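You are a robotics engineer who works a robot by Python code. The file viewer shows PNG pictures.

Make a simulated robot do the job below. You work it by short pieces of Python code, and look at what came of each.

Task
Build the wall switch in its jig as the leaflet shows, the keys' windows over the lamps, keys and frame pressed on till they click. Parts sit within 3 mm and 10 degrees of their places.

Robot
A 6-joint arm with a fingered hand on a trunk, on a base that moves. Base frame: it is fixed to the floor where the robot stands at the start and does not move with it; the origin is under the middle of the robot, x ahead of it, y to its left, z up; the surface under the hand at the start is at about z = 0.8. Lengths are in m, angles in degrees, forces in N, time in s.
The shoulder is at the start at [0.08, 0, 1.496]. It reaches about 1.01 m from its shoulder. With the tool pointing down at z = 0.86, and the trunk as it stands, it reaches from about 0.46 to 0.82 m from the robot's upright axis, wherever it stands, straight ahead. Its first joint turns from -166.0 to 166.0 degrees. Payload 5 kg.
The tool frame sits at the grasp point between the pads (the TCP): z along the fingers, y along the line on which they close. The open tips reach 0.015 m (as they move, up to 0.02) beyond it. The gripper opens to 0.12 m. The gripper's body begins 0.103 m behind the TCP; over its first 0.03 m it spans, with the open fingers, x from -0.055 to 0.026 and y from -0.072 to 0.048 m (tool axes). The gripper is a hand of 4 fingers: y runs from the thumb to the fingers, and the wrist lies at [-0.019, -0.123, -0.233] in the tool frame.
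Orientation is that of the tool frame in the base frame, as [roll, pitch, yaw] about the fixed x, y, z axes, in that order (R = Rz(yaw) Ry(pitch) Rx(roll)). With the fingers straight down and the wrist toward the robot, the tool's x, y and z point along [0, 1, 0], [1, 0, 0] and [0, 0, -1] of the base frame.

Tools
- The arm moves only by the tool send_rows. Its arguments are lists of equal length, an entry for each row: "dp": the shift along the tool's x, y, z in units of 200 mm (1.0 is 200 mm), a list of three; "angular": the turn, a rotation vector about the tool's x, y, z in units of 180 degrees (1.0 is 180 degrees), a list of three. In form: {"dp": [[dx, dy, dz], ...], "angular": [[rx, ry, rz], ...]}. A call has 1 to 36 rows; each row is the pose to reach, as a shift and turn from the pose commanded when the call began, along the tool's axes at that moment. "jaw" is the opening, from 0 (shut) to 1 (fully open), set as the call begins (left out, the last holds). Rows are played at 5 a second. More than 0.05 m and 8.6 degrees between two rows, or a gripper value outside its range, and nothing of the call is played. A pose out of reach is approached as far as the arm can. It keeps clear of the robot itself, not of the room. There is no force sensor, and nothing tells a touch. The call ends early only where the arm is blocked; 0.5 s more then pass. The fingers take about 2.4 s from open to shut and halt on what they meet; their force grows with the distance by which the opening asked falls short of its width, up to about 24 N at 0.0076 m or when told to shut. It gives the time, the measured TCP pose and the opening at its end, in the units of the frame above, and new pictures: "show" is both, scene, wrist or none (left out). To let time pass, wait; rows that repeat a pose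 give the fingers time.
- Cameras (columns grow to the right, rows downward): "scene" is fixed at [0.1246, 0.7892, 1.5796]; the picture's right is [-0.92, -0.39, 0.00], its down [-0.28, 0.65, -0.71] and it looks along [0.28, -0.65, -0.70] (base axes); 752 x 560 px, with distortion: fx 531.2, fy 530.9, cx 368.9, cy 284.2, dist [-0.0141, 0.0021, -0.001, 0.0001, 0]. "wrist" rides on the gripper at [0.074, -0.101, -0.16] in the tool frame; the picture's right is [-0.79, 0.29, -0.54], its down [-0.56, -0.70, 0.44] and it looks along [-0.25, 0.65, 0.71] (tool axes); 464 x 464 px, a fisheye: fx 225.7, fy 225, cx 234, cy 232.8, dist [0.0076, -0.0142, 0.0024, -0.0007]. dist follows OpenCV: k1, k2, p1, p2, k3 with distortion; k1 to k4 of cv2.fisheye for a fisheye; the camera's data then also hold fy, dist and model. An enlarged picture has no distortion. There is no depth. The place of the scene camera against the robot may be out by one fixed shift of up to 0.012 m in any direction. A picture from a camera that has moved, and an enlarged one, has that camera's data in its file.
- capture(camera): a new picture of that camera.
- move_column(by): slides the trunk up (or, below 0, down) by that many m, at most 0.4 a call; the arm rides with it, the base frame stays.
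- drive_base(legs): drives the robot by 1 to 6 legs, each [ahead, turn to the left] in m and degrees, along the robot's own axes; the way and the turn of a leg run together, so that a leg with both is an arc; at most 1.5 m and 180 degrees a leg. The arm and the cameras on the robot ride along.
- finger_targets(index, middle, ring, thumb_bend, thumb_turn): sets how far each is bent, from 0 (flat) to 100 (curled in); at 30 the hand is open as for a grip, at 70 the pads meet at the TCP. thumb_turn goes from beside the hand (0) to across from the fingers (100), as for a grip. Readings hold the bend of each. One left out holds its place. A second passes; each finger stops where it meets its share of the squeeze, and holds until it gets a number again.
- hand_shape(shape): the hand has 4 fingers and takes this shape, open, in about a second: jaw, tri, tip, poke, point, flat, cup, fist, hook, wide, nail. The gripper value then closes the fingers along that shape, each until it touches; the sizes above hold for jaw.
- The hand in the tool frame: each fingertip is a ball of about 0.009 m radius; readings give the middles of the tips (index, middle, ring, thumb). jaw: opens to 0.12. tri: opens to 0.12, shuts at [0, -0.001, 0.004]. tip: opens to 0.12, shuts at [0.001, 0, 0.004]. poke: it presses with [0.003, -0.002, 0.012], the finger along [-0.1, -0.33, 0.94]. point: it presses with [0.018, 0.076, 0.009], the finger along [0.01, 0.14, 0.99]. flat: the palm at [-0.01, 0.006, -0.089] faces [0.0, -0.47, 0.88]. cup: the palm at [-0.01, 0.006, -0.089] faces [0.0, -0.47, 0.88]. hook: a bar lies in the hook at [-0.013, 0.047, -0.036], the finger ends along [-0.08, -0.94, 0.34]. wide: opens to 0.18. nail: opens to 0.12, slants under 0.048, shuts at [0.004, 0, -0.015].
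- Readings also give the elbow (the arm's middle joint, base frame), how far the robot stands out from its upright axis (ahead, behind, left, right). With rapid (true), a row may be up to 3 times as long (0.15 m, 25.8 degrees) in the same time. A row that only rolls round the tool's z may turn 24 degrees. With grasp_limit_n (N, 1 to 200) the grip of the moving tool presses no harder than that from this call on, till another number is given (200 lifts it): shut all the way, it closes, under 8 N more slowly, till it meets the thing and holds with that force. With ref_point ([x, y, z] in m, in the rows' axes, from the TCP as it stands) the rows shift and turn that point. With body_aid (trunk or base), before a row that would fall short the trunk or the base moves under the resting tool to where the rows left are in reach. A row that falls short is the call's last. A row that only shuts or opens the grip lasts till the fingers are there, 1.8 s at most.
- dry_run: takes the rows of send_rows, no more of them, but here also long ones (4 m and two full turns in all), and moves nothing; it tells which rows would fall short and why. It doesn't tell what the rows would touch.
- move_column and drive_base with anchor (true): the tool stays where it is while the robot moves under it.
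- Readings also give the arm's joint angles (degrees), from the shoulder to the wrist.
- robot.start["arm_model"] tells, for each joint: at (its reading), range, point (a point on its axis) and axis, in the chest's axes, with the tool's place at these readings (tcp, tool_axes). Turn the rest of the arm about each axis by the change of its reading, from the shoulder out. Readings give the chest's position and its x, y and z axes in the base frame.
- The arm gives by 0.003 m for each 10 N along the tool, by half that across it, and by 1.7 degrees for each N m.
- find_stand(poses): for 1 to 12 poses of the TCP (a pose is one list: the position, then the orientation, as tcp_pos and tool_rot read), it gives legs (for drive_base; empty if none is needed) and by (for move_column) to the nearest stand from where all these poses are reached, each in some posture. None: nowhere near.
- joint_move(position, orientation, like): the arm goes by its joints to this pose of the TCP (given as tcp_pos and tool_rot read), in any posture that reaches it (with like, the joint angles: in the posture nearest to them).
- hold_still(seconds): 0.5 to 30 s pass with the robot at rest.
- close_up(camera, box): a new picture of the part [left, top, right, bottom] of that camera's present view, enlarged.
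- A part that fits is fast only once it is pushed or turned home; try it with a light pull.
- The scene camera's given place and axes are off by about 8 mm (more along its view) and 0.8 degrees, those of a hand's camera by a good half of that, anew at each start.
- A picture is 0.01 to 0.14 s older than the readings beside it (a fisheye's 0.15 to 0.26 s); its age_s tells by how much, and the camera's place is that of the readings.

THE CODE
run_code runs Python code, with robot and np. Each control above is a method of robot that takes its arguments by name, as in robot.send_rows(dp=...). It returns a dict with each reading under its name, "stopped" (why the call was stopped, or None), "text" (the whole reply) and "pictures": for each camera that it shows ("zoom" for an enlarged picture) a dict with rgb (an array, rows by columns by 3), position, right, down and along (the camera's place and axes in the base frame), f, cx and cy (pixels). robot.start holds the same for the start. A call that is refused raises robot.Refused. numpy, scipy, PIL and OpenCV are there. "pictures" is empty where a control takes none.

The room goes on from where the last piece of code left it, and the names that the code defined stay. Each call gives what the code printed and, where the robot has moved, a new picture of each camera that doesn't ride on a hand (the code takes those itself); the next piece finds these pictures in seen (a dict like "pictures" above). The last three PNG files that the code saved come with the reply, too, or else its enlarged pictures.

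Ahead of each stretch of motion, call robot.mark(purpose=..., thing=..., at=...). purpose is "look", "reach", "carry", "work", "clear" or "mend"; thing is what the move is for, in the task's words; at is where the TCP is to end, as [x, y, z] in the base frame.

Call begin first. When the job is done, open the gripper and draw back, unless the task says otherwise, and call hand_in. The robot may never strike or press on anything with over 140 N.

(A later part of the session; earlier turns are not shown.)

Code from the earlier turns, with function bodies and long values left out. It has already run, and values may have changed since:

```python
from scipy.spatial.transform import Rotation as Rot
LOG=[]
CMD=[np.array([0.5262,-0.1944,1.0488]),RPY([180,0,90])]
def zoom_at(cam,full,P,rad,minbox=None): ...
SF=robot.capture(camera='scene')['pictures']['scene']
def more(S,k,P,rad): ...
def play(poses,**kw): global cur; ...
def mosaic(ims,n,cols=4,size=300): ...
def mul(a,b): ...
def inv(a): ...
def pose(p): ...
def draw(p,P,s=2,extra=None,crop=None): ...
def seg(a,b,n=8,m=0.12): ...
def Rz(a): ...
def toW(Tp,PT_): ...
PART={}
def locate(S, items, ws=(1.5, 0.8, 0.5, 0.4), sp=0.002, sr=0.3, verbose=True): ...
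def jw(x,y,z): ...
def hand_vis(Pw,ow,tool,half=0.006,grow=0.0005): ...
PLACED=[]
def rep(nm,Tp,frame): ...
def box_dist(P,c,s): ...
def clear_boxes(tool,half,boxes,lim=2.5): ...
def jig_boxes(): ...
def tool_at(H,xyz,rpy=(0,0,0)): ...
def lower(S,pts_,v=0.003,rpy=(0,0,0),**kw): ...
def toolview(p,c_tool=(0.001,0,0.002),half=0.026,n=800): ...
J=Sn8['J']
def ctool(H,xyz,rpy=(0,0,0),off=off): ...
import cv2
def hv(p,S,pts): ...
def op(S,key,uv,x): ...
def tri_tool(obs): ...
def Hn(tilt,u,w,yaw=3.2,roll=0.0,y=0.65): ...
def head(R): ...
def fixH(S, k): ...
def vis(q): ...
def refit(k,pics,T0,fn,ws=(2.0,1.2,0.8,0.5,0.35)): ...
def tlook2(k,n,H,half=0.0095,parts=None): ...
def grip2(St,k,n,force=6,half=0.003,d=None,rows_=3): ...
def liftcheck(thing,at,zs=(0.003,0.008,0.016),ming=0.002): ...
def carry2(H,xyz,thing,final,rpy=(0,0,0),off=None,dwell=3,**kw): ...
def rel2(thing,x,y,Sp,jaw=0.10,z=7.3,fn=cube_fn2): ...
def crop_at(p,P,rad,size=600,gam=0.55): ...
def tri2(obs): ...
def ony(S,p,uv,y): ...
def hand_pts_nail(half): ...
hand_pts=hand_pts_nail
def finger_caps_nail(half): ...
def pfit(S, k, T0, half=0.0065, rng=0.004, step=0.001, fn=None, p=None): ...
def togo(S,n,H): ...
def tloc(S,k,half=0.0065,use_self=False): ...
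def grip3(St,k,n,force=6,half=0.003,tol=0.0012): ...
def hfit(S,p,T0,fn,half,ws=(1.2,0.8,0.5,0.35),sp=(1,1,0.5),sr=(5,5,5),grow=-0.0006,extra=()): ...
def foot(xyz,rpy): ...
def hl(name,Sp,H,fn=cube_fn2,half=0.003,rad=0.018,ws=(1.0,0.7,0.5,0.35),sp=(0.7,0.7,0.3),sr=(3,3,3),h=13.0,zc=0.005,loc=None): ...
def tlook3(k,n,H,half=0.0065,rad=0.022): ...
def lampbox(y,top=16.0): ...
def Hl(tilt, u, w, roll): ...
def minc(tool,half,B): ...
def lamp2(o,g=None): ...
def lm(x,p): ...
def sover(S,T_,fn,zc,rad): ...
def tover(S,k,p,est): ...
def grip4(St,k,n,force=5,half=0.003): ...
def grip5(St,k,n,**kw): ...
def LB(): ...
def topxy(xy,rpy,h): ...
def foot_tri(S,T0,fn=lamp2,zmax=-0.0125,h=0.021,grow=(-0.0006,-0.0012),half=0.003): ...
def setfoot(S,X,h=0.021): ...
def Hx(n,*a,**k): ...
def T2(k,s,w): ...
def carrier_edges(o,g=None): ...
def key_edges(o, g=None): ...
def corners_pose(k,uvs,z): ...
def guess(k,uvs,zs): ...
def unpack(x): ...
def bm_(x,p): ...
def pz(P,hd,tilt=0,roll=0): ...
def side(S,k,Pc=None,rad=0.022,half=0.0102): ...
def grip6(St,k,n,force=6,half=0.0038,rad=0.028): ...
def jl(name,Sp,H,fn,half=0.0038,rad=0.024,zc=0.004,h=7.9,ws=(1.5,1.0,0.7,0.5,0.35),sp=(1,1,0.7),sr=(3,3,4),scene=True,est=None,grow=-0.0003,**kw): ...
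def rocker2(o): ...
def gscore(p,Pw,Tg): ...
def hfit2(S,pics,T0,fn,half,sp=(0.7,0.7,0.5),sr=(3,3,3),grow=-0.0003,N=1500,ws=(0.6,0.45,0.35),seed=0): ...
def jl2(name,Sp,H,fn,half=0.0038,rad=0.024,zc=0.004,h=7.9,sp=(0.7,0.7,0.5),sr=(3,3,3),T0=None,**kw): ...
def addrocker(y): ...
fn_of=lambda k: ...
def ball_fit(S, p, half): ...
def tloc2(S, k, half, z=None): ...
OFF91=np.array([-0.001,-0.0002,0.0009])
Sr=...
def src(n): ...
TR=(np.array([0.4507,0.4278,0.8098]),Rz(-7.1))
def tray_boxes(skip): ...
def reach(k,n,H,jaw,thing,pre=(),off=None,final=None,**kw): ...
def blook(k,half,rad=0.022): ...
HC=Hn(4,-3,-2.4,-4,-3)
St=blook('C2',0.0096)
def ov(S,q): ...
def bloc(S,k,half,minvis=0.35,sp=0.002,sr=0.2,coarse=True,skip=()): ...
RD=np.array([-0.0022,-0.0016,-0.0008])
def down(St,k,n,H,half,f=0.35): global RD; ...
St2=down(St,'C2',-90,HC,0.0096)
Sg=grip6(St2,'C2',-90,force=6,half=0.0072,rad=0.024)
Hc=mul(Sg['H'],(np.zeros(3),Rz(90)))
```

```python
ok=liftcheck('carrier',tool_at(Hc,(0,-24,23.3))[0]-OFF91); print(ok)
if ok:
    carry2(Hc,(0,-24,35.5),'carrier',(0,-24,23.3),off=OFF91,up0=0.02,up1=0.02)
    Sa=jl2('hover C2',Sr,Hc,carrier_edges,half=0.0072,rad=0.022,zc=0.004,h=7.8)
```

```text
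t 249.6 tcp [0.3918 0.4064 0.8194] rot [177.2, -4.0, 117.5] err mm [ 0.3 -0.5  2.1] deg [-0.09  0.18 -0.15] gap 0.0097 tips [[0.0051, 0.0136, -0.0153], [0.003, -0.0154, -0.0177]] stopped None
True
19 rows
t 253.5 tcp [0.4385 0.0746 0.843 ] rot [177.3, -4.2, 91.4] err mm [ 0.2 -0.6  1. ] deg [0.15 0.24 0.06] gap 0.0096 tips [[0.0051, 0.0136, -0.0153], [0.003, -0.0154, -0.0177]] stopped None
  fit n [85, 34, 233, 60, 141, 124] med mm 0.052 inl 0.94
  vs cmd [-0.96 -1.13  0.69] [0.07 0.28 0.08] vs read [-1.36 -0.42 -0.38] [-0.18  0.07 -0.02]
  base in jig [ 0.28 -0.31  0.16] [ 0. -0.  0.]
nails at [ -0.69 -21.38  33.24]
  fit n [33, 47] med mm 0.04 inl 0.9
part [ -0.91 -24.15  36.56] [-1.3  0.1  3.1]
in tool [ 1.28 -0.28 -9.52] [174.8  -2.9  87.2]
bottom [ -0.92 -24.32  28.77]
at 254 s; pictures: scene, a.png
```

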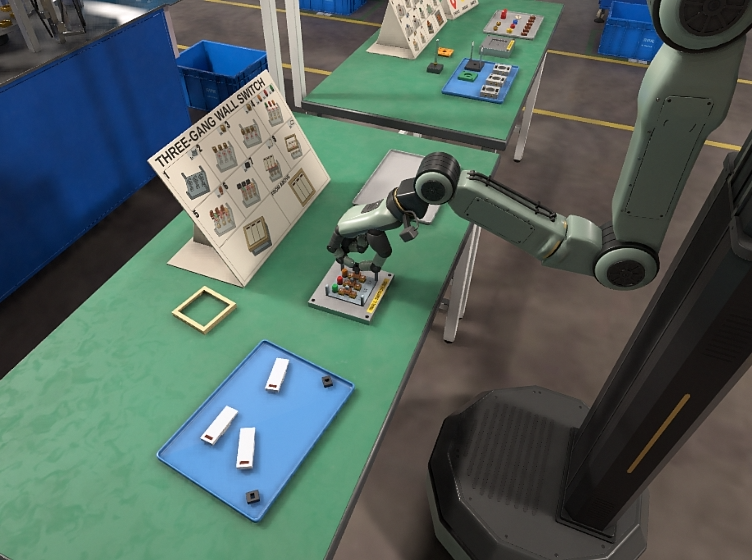

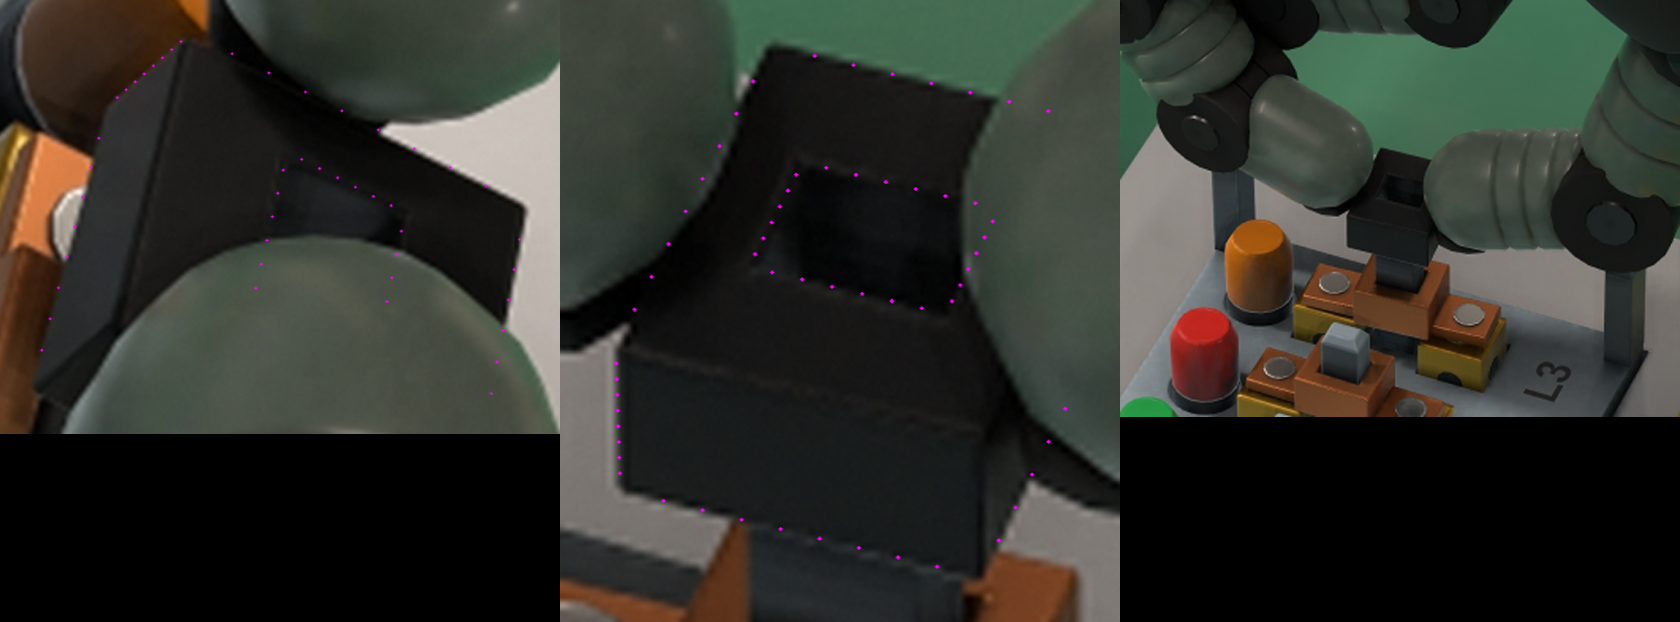

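```python
print(clear_boxes(tool_at(Sa['H'],(0,-24,23.6)),0.0074,jig_boxes()),clear_boxes(tool_at(Sa['H'],(0,-24,23.6)),0.0096,jig_boxes()))
r=lower(Sa,[(0,-24,34.0),(0,-24,31.0),(0,-24,23.9)],v=0.004,rpy=(0,0,0.7))
Sb=jl2('down C2',Sa,Sa['H'],carrier_edges,half=0.0072,rad=0.022,zc=0.004,h=7.8)
```

```text
{'post4': (1.0, 'idisc'), 'post6': (1.8, 'tdisc')} {'post4': (0.6, 'idisc'), 'post6': (1.7, 'tdisc')}
t 254.8 tcp [0.4389 0.0757 0.8303] rot [177.4, -5.2, 88.9] err mm [-0.3  0.1  1. ] deg [-0.11  0.34 -0.05] gap 0.0096 tips [[0.0051, 0.0136, -0.0153], [0.003, -0.0154, -0.0177]] stopped None
  fit n [89, 28, 219, 55, 125, 124] med mm 0.042 inl 0.95
  vs cmd [-1.15 -0.27  0.84] [-0.29  0.33 -0.09] vs read [-0.93 -0.78 -0.28] [-0.29  0.02 -0.04]
  base in jig [0.26 0.1  0.09] [-0. -0.  0.]
nails at [  0.2  -20.68  20.83]
  fit n [30, 46] med mm 0.055 inl 0.93
part [ -0.54 -23.28  24.6 ] [-1.1 -0.1  0.1]
in tool [  1.52  -0.65 -10.01] [174.   -2.7  87.5]
bottom [ -0.53 -23.42  16.8 ]
at 255 s; pictures: scene, a.png
```

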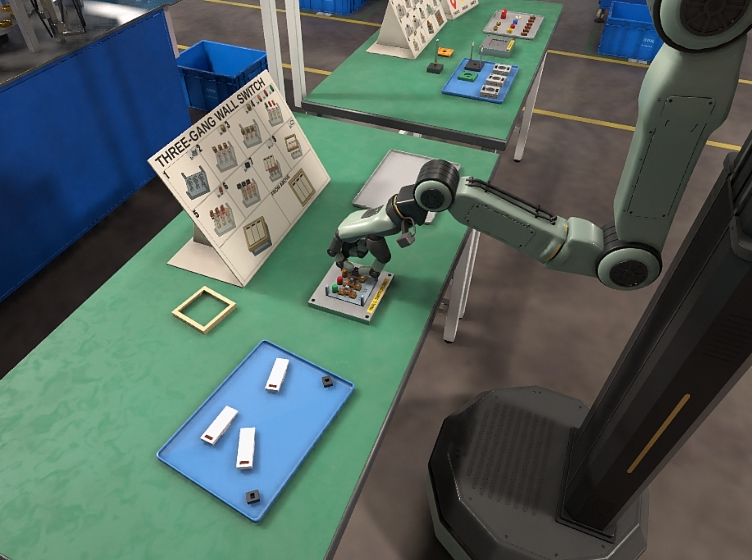

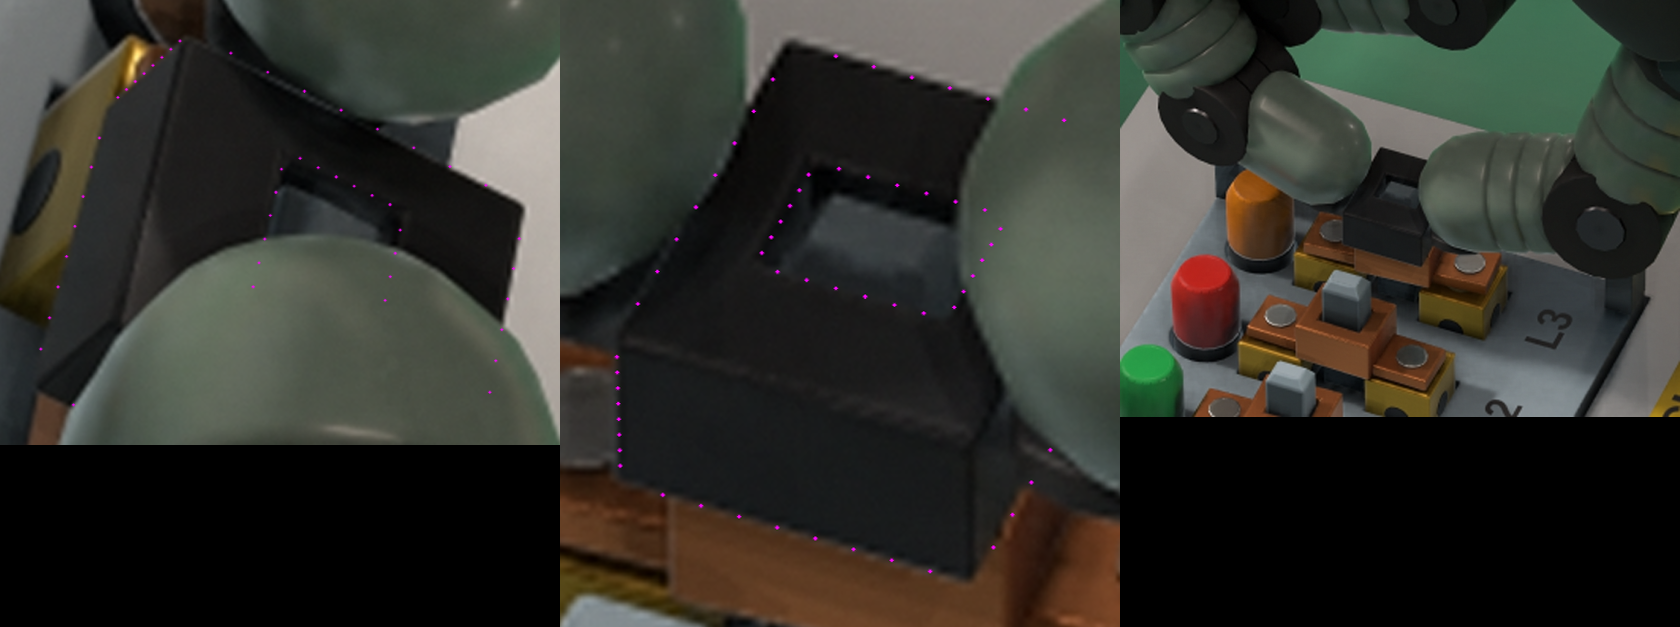

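```python
robot.mark(purpose='clear',thing='carrier',at=CMD[0].round(4).tolist())
r=play([(CMD[0],CMD[1])],jaw=0.115)
Sr=jl2('released C2',Sb,Sb['H'],carrier_edges,half=0.0096,rad=0.022,zc=0.004,h=7.8,T0=(jw(0,-24,23.3),J[1]),sp=(0.4,0.4,0.7))
def addcarrier(y): PLACED.append((np.array([0,y,23.3])/1000,np.array([14.7,17.6,7.8])/1000))
for tilt,u,yy,roll,yaw in ((0,-3,0.65,2,0),(0,-4,0.65,2,0),(0,-4,1.5,2,0),(-2,-4,1.5,2,0),(0,-4,1.5,0,0),(0,-4,1.5,3,0),(0,-4,1.5,2,3),(0,-4,1.5,2,-4)):
    H=Hn(tilt,u,-2.2,yaw,roll,yy); tool=mul((PART['C1'][0],PART['C1'][1]*Rz(-90)),inv(H))
    print(tilt,u,yy,roll,yaw,head(tool[1]),clear_boxes(tool,0.0096,tray_boxes('C1')))
```

```text
t 255.9 tcp [0.4391 0.0757 0.8304] rot [177.4, -5.2, 88.9] err mm [-0.1  0.1  1.1] deg [-0.11  0.34 -0.05] gap 0.0137 tips [[0.0052, 0.0162, -0.0162], [0.0025, -0.0165, -0.0171]] stopped None
  fit n [90, 34, 228, 60, 128, 120] med mm 0.038 inl 0.96
  vs cmd [-0.92 -0.56  1.47] [-0.21  0.27 -0.07] vs read [-0.88 -1.07  0.23] [-0.21 -0.03 -0.03]
  base in jig [0.3  0.06 0.05] [-0.  -0.   0.1]
nails at [  0.36 -20.94  21.5 ]
  fit n [35, 52] med mm 0.037 inl 0.87
part [ -0.47 -24.19  23.65] [0.7 0.1 0.1]
in tool [ 0.73 -0.79 -8.46] [175.7  -3.   87.6]
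bottom [ -0.49 -24.09  15.85]
0 -3 0.65 2 0 131.6 {'rimy-': (0.3, 'tnail')}
0 -4 0.65 2 0 131.6 {'rimy-': (0.3, 'tnail')}
0 -4 1.5 2 0 131.6 {'rimy-': (0.4, 'tnail')}
-2 -4 1.5 2 0 131.6 {'rimy-': (0.6, 'tnail')}
0 -4 1.5 0 0 131.6 {'rimy-': (-0.3, 'tnail')}
0 -4 1.5 3 0 131.6 {'rimy-': (0.7, 'tnail')}
0 -4 1.5 2 3 134.6 {'rimy-': (0.3, 'tnail')}
0 -4 1.5 2 -4 127.6 {'rimy-': (0.6, 'tnail')}
at 256 s; pictures: scene, a.png
```

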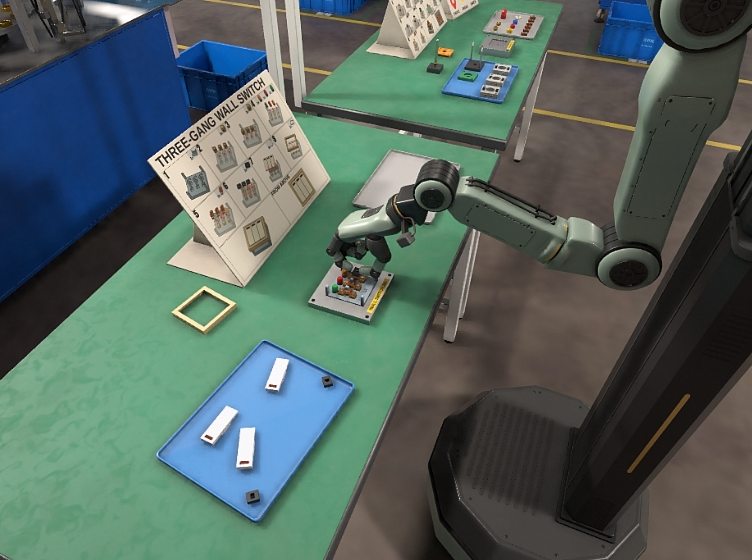

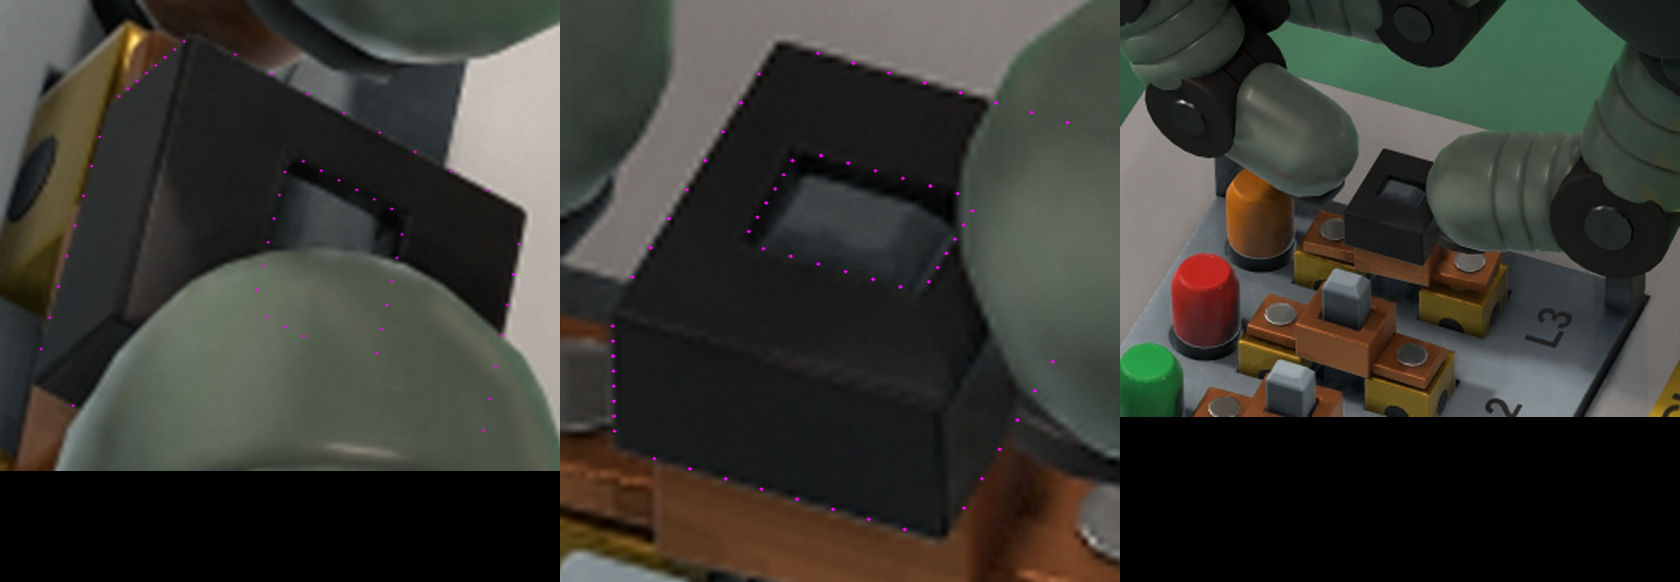

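```python
addcarrier(-24)
OFF91=np.array([-0.0011,-0.0006,0.0009]); OFFB=np.array([-0.0026,-0.0007,0.0014]); RD=np.array([-0.0025,-0.0010,-0.0002])
HC=Hn(0,-3.3,-2.3,-1,0,0.8)
r=reach('C1',-90,Hn(0,-3.3,3.0,-1,0,0.8),None,'carrier',final=HC,off=OFFB,up0=0.025,up1=0.02,v0=0.008)
St=blook('C1',0.0096); bloc(St,'C1',0.0096)
St['P']=pfit(St,'C1',PART['C1'],0.0096,rng=0.002); togo(St,-90,HC)
mosaic(bloc.ims+[pfit.im,side(St,'C1',half=0.0096)],'a.png',4,480)
```

```text
16 rows
t 259.3 tcp [0.389  0.3202 0.8094] rot [-180.0, -0.2, 130.5] err mm [ 0.8 -0.3  2.2] deg [ 0.15  0.13 -0.14] gap 0.0138 tips [[0.004, 0.0162, -0.0144], [0.0025, -0.0165, -0.0171]] stopped None
coarse [-1.5 -1.5  0. ] ['C1', 'C3', 'K2', 'K3']
  fit n [34, 66, 94, 96] med mm 0.061 inl 0.84
  est [0.3866 0.3195 0.8087] vs cmd [-1.6  -1.    1.57] [ 0.16  0.13 -0.05] vs est0 [ 1.86  1.36 -1.1 ]
  est-read [-2.14 -1.14 -1.3 ] [-0.02 -0.01  0.15]
  fit n [34] med mm 0.019 inl 0.95
part moved [0.04 0.04 0.  ] -0.4
to go mm [-0.95  0.33 -5.47] deg [-0.17 -0.13 -0.39] nails in part [-2.4   1.27  3.18]
at 259 s; pictures: scene, a.png
```

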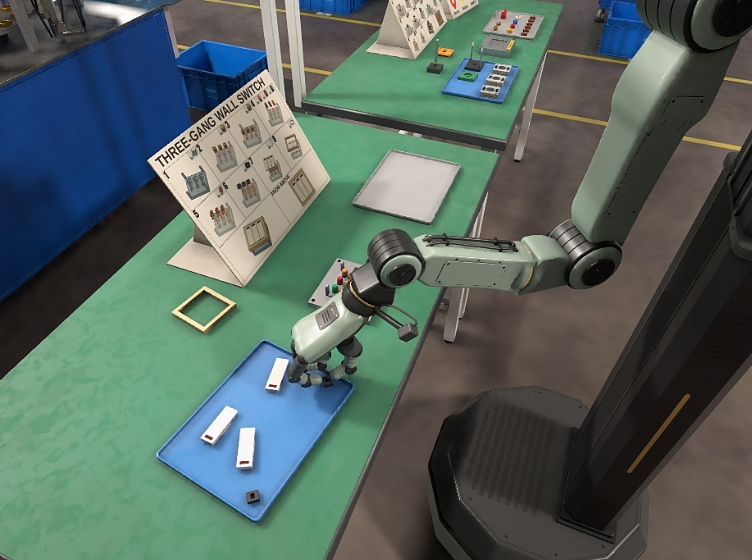

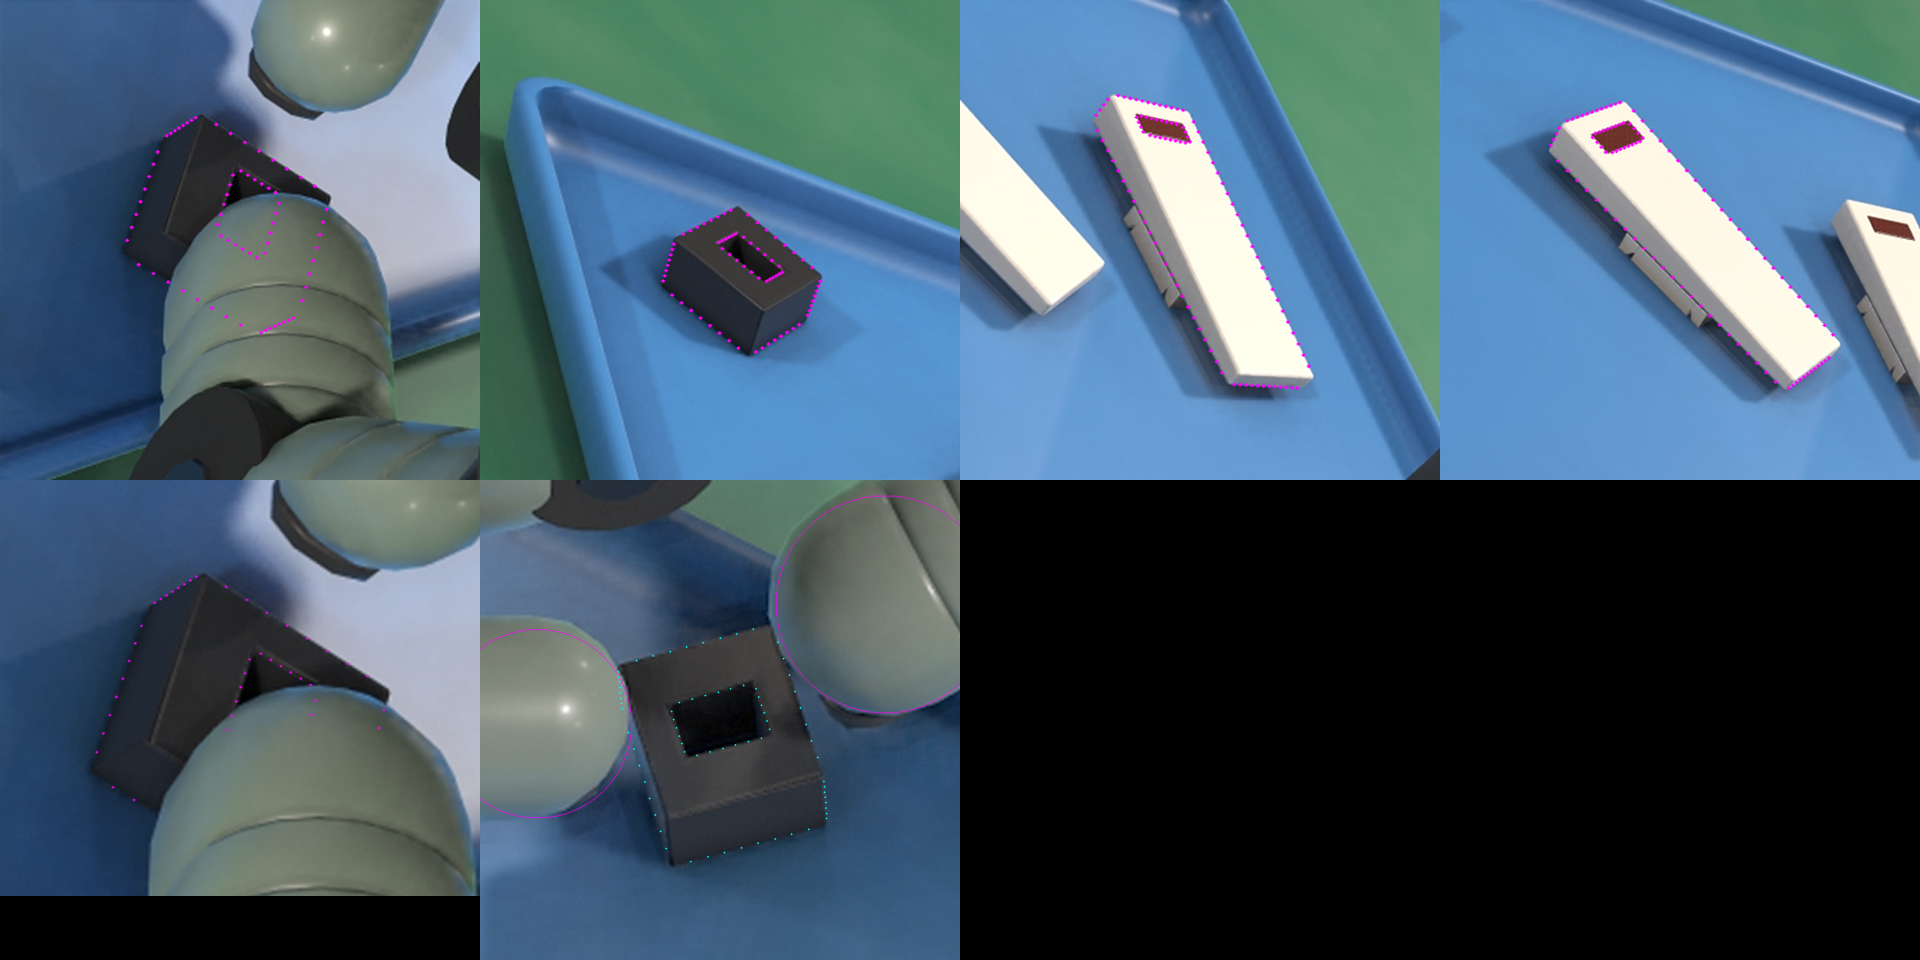

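```python
down.skip=()
St['d']=St['d']+[0,0,-0.0002]
St2=down(St,'C1',-90,HC,0.0096)
```

```text
t 260.2 tcp [0.3872 0.3193 0.8054] rot [179.9, -0.2, 130.5] err mm [-0.  -1.6  3.9] deg [ 0.22  0.05 -0.14] gap 0.0144 tips [[0.004, 0.0162, -0.0144], [0.0025, -0.0165, -0.0171]] stopped None
  fit n [38, 65, 95, 94] med mm 0.06 inl 0.83
  est [0.3849 0.3201 0.8047] vs cmd [-2.34 -0.75  3.21] [ 0.17  0.07 -0.13] vs est0 [-0.85  0.88  0.67]
  est-read [-2.99 -0.26 -0.63] [-0.03 -0.01  0.04]
  fit n [33] med mm 0.033 inl 0.97
part moved [-0.02  0.03  0.  ] -0.5
to go mm [ 0.67 -0.25 -1.44] deg [-0.17 -0.07 -0.38] nails in part [-3.91  0.43 -0.85]
at 260 s; pictures: scene, a.png
```

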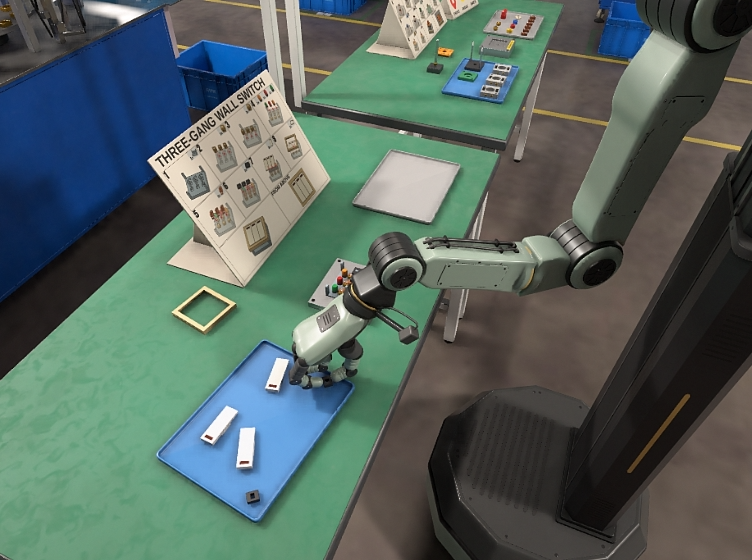

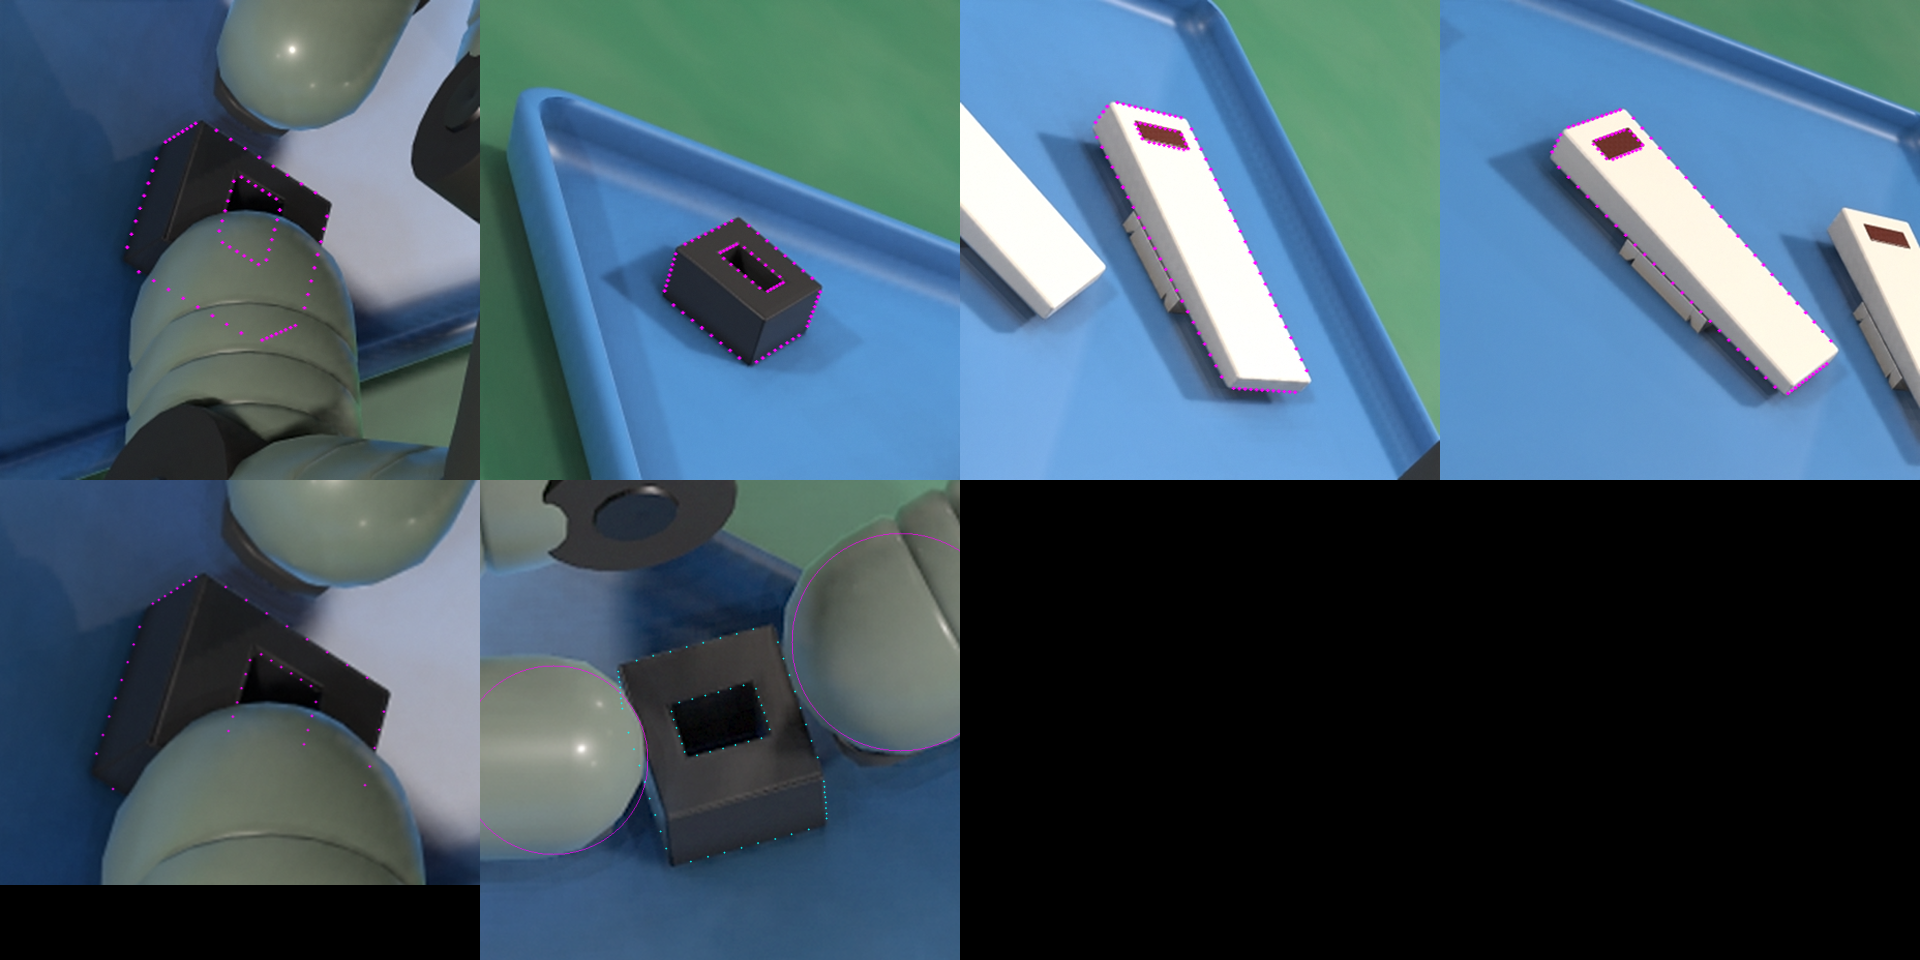

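```python
A=toolview(St['z']['C1'],(0.003,-0.008,-0.012),0.018,600); B=toolview(St2['z']['C1'],(0.003,-0.008,-0.012),0.018,600)
D=np.stack([A.mean(2),B.mean(2),B.mean(2)],2).astype(np.uint8)
zs=zoom_at('scene',SF,PART['C1'][0]+[-0.015,-0.012,0],0.035)
mosaic([A,B,D,zs['rgb']],'a.png',4,480)
print(clear_boxes(St2['est'],0.0096,tray_boxes('C1'),lim=4))
for l in LOG[-8:]: print(l['t'],l['tcp_pos'],l['joint angles'],l.get('chest') or [k for k in l if 'chest' in k])
```

```text
{'rimy-': (0.9, 'tnail')}
247.1 [0.3915, 0.4076, 0.8031] [-49.5, 5.0, 0.0, 98.9, -12.0, -65.7, 24.5] ['chest position', 'chest axes']
248.6 [0.3921, 0.4073, 0.8036] [-49.3, 5.0, 0.0, 98.9, -11.9, -65.7, 24.3] ['chest position', 'chest axes']
249.6 [0.3918, 0.4064, 0.8194] [-49.4, 5.3, 0.0, 101.3, -11.7, -68.3, 23.8] ['chest position', 'chest axes']
253.5 [0.4385, 0.0746, 0.843] [-6.9, -11.4, 0.0, 122.9, -0.2, -71.7, 7.0] ['chest position', 'chest axes']
254.8 [0.4389, 0.0757, 0.8303] [-7.6, -11.9, 0.0, 121.2, -1.6, -69.4, 10.6] ['chest position', 'chest axes']
255.9 [0.4391, 0.0757, 0.8304] [-7.6, -11.9, 0.0, 121.2, -1.6, -69.4, 10.5] ['chest position', 'chest axes']
259.3 [0.389, 0.3202, 0.8094] [-38.0, -1.2, 0.0, 108.5, 1.7, -70.5, -2.5] ['chest position', 'chest axes']
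260.2 [0.3872, 0.3193, 0.8054] [-38.2, -1.4, 0.0, 108.0, 1.6, -69.6, -2.3] ['chest position', 'chest axes']
at 260 s; pictures: a.png
```

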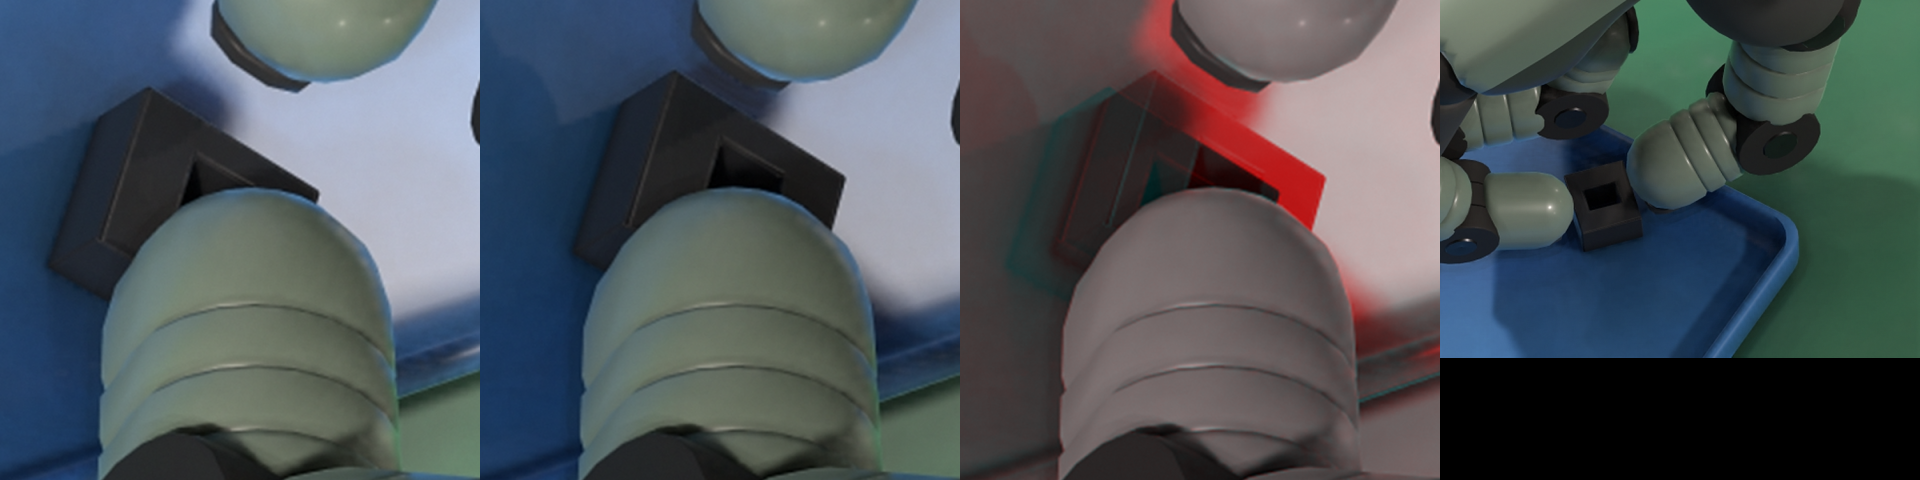

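```python
p=CMD[0]+[0.0006,-0.0002,-0.0003]
play([(p,CMD[1])]*2)
RD=St2['est'][0]-St2['read'][0]
St3=blook('C1',0.0096); bloc(St3,'C1',0.0096,coarse=False,sp=0.001)
St3['P']=pfit(St3,'C1',PART['C1'],0.0096,rng=0.002); togo(St3,-90,HC)
mosaic([pfit.im,side(St3,'C1',half=0.0096)],'a.png',2,480)
```

```text
t 260.7 tcp [0.3871 0.3193 0.8053] rot [-180.0, -0.2, 130.5] err mm [-0.7 -1.4  4.1] deg [ 0.15  0.13 -0.14] gap 0.0144 tips [[0.004, 0.0162, -0.0144], [0.0025, -0.0165, -0.0171]] stopped None
  fit n [36, 64, 91, 94] med mm 0.058 inl 0.83
  est [0.3847 0.32   0.8044] vs cmd [-3.08 -0.69  3.17] [ 0.13  0.09 -0.12] vs est0 [-0.04 -0.18 -0.24]
  est-read [-3.03 -0.44 -0.87] [-0.02 -0.05  0.06]
  fit n [34] med mm 0.05 inl 0.95
part moved [0.01 0.05 0.  ] -0.5
to go mm [ 0.84 -0.1  -1.1 ] deg [-0.13 -0.09 -0.34] nails in part [-3.91  0.21 -1.19]
at 261 s; pictures: scene, a.png
```

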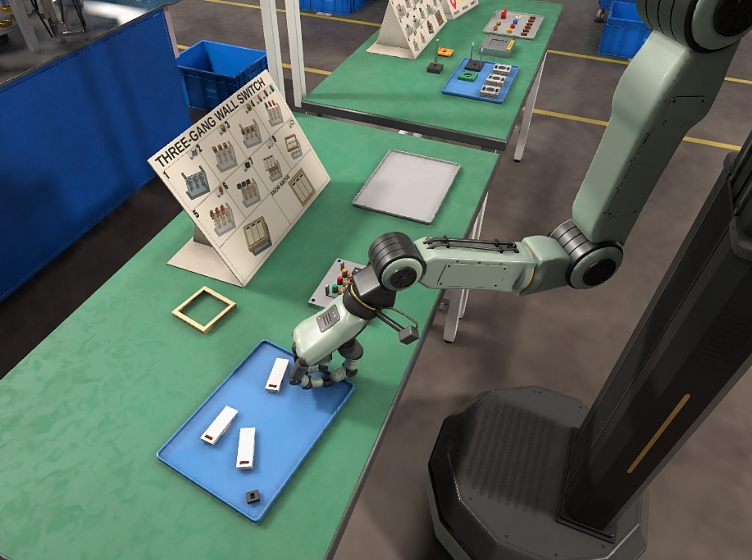

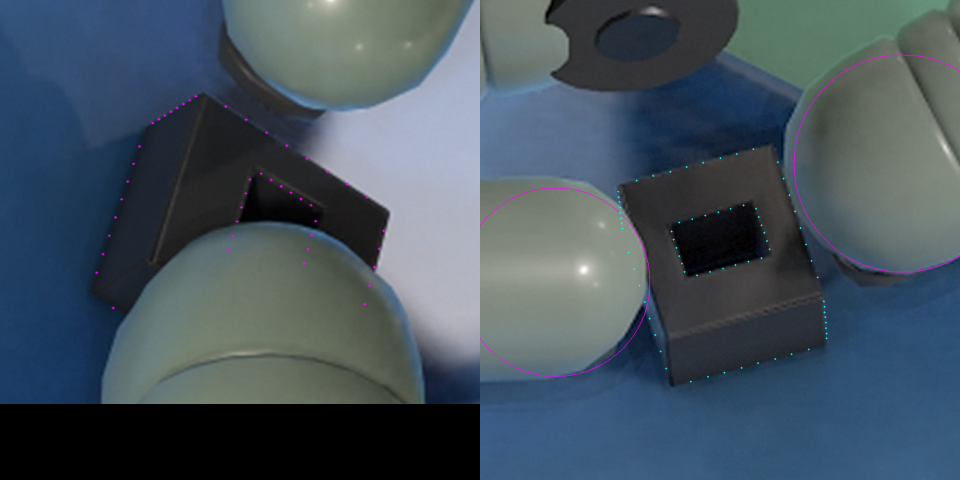

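```python
for l in LOG[-10:]: print(l['t'],l['tcp_pos'],l['joint angles'],l['chest position'],l['bend'])
for S_ in (St,St2,St3): print(S_['cmd'][0].round(5),S_['given'][0].round(5),S_['est'][0].round(5))
def tv(S_,k): return toolview(S_['z'][k],(0.003,-0.016,-0.016),0.012,600)
A=tv(St,'C1');B=tv(St3,'C1')
a=cv2.Laplacian(cv2.GaussianBlur(A[200:520,150:450].mean(2),(0,0),2),cv2.CV_64F);b=cv2.Laplacian(cv2.GaussianBlur(B[200:520,150:450].mean(2),(0,0),2),cv2.CV_64F)
print(cv2.phaseCorrelate(a,b),'px at',600/24,'px/mm')
out={}
for P,r_,nm in hand_pts(0.0096):
    Pw=St3['est'][0]+St3['est'][1].apply(P); Tb,c,s=tray_boxes('C1')['rimy-']
    out[nm]=round(float((box_dist(Tb[1].inv().apply(Pw-Tb[0]),np.array(c,float),np.array(s,float)).min()-r_)*1000),1)
print(out)
Z=more(St3,'rim',TR[0]+TR[1].apply([-0.075,-0.133,0]),0.035)
zs=zoom_at('scene',SF,TR[0]+TR[1].apply([-0.07,-0.13,0]),0.028,30)
rimP=toW(TR,seg([-0.098,-0.1335,0],[-0.03,-0.1335,0],30))[0]
mosaic([draw(Z,rimP,2),draw(zs,rimP,2)],'a.png',2,900)
```

```text
246.0 [0.3869, 0.4077, 0.8111] [-49.7, 4.7, 0.0, 100.5, -12.0, -67.1, 24.4] [-0.0608, 0.0004, 1.3853] [73.0, 93.0, 95.0, 48.0, 100.0]
247.1 [0.3915, 0.4076, 0.8031] [-49.5, 5.0, 0.0, 98.9, -12.0, -65.7, 24.5] [-0.0607, 0.0004, 1.3853] [73.0, 93.0, 95.0, 48.0, 100.0]
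248.6 [0.3921, 0.4073, 0.8036] [-49.3, 5.0, 0.0, 98.9, -11.9, -65.7, 24.3] [-0.0608, 0.0004, 1.3853] [74.0, 99.0, 100.0, 48.0, 100.0]
249.6 [0.3918, 0.4064, 0.8194] [-49.4, 5.3, 0.0, 101.3, -11.7, -68.3, 23.8] [-0.0608, 0.0004, 1.3853] [74.0, 100.0, 100.0, 48.0, 100.0]
253.5 [0.4385, 0.0746, 0.843] [-6.9, -11.4, 0.0, 122.9, -0.2, -71.7, 7.0] [-0.0607, 0.0003, 1.3853] [74.0, 100.0, 100.0, 48.0, 100.0]
254.8 [0.4389, 0.0757, 0.8303] [-7.6, -11.9, 0.0, 121.2, -1.6, -69.4, 10.6] [-0.0608, 0.0003, 1.3853] [74.0, 100.0, 100.0, 48.0, 100.0]
255.9 [0.4391, 0.0757, 0.8304] [-7.6, -11.9, 0.0, 121.2, -1.6, -69.4, 10.5] [-0.0608, 0.0003, 1.3853] [73.0, 95.0, 97.0, 48.0, 100.0]
259.3 [0.389, 0.3202, 0.8094] [-38.0, -1.2, 0.0, 108.5, 1.7, -70.5, -2.5] [-0.0608, 0.0004, 1.3853] [73.0, 93.0, 95.0, 48.0, 100.0]
260.2 [0.3872, 0.3193, 0.8054] [-38.2, -1.4, 0.0, 108.0, 1.6, -69.6, -2.3] [-0.061, 0.0002, 1.3854] [73.0, 93.0, 95.0, 48.0, 100.0]
260.7 [0.3871, 0.3193, 0.8053] [-38.2, -1.4, 0.0, 107.9, 1.6, -69.6, -2.3] [-0.061, 0.0002, 1.3854] [73.0, 93.0, 95.0, 48.0, 100.0]
[0.3882 0.3205 0.8072] [0.2638 0.3113 0.9713] [0.3866 0.3195 0.8087]
[0.3872 0.3209 0.8015] [0.2638 0.3116 0.9658] [0.3849 0.3201 0.8047]
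[0.3878 0.3207 0.8012] [0.2638 0.3118 0.9658] [0.3847 0.32   0.8044]
((-18.217935350184547, -81.83427584101557), 0.002224443942137332) px at 25.0 px/mm
{'idx': 22.6, 'idx2': 35.2, 'idx3': 52.9, 'thb': 1.9, 'thb2': 10.7, 'tmcp': 42.5, 'inail': 21.9, 'tnail': 0.6, 'idisc': 31.7, 'tdisc': 9.2, 'pdisc': 49.9, 'mid': 28.5, 'ring': 28.6, 'mid2': 31.7}
at 261 s; pictures: a.png
```

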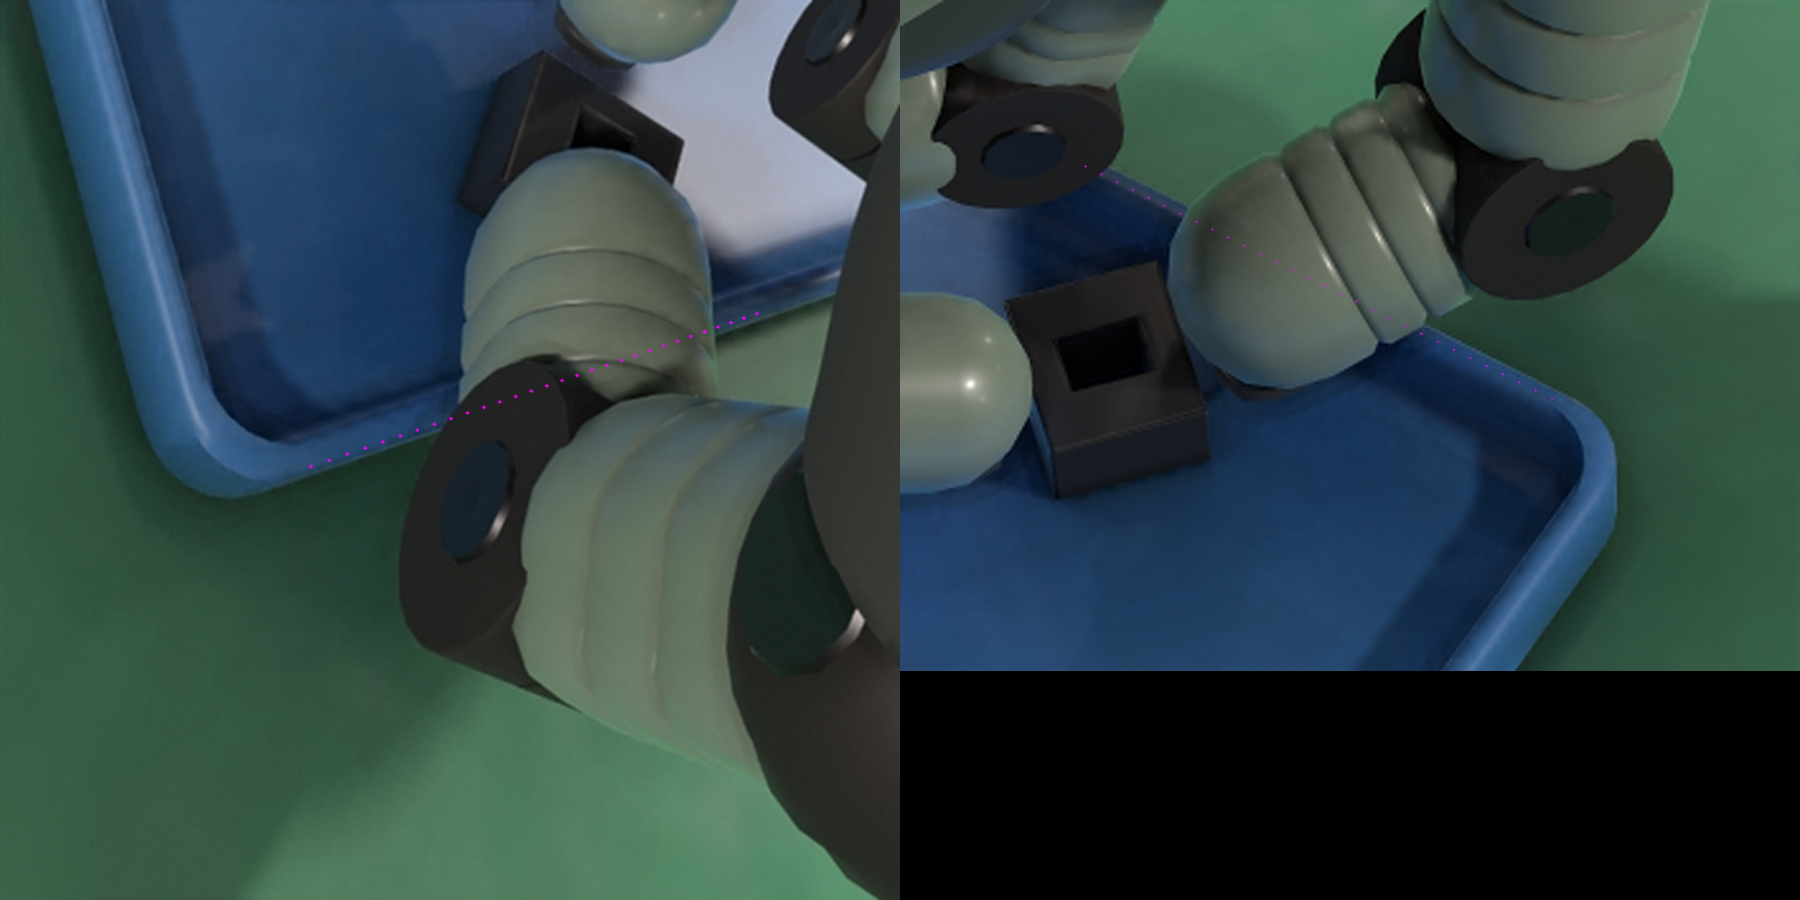

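```python
St3['d']=np.zeros(3); St3['dR']=Rot.identity()
Sg=grip6(St3,'C1',-90,force=6,half=0.0072,rad=0.024)
print(cur['chest position'])
Hc=mul(Sg['H'],(np.zeros(3),Rz(90))); rep('carrier in tool',Hc,(np.zeros(3),Rot.identity()))
print(head(tool_at(Hc,(0,0,23.3))[1]),clear_boxes(tool_at(Hc,(0,0,23.3)),0.0074,jig_boxes()))
```

```text
t 261.8 tcp [0.387  0.3206 0.8035] rot [-180.0, -0.2, 130.5] err mm [-0.8 -0.1  2.3] deg [ 0.15  0.13 -0.14] gap 0.0094 tips [[0.0047, 0.014, -0.0144], [0.0031, -0.015, -0.0168]] stopped None
[74.0, 96.0, 98.0, 48.0, 100.0]
  fit n [34] med mm 0.054 inl 0.92
part moved [1.08 0.33 0.  ] -0.5
in tool [-0.56  0.66 -7.2 ] [-180.     0.2  179.8]
nails in part [-4.36 -0.85 -1.19]
[-0.0609, 0.0003, 1.3853]
carrier in tool [-0.56  0.66 -7.2 ] [179.8   0.   89.8]
91.0 {}
at 262 s; pictures: scene, a.png
```

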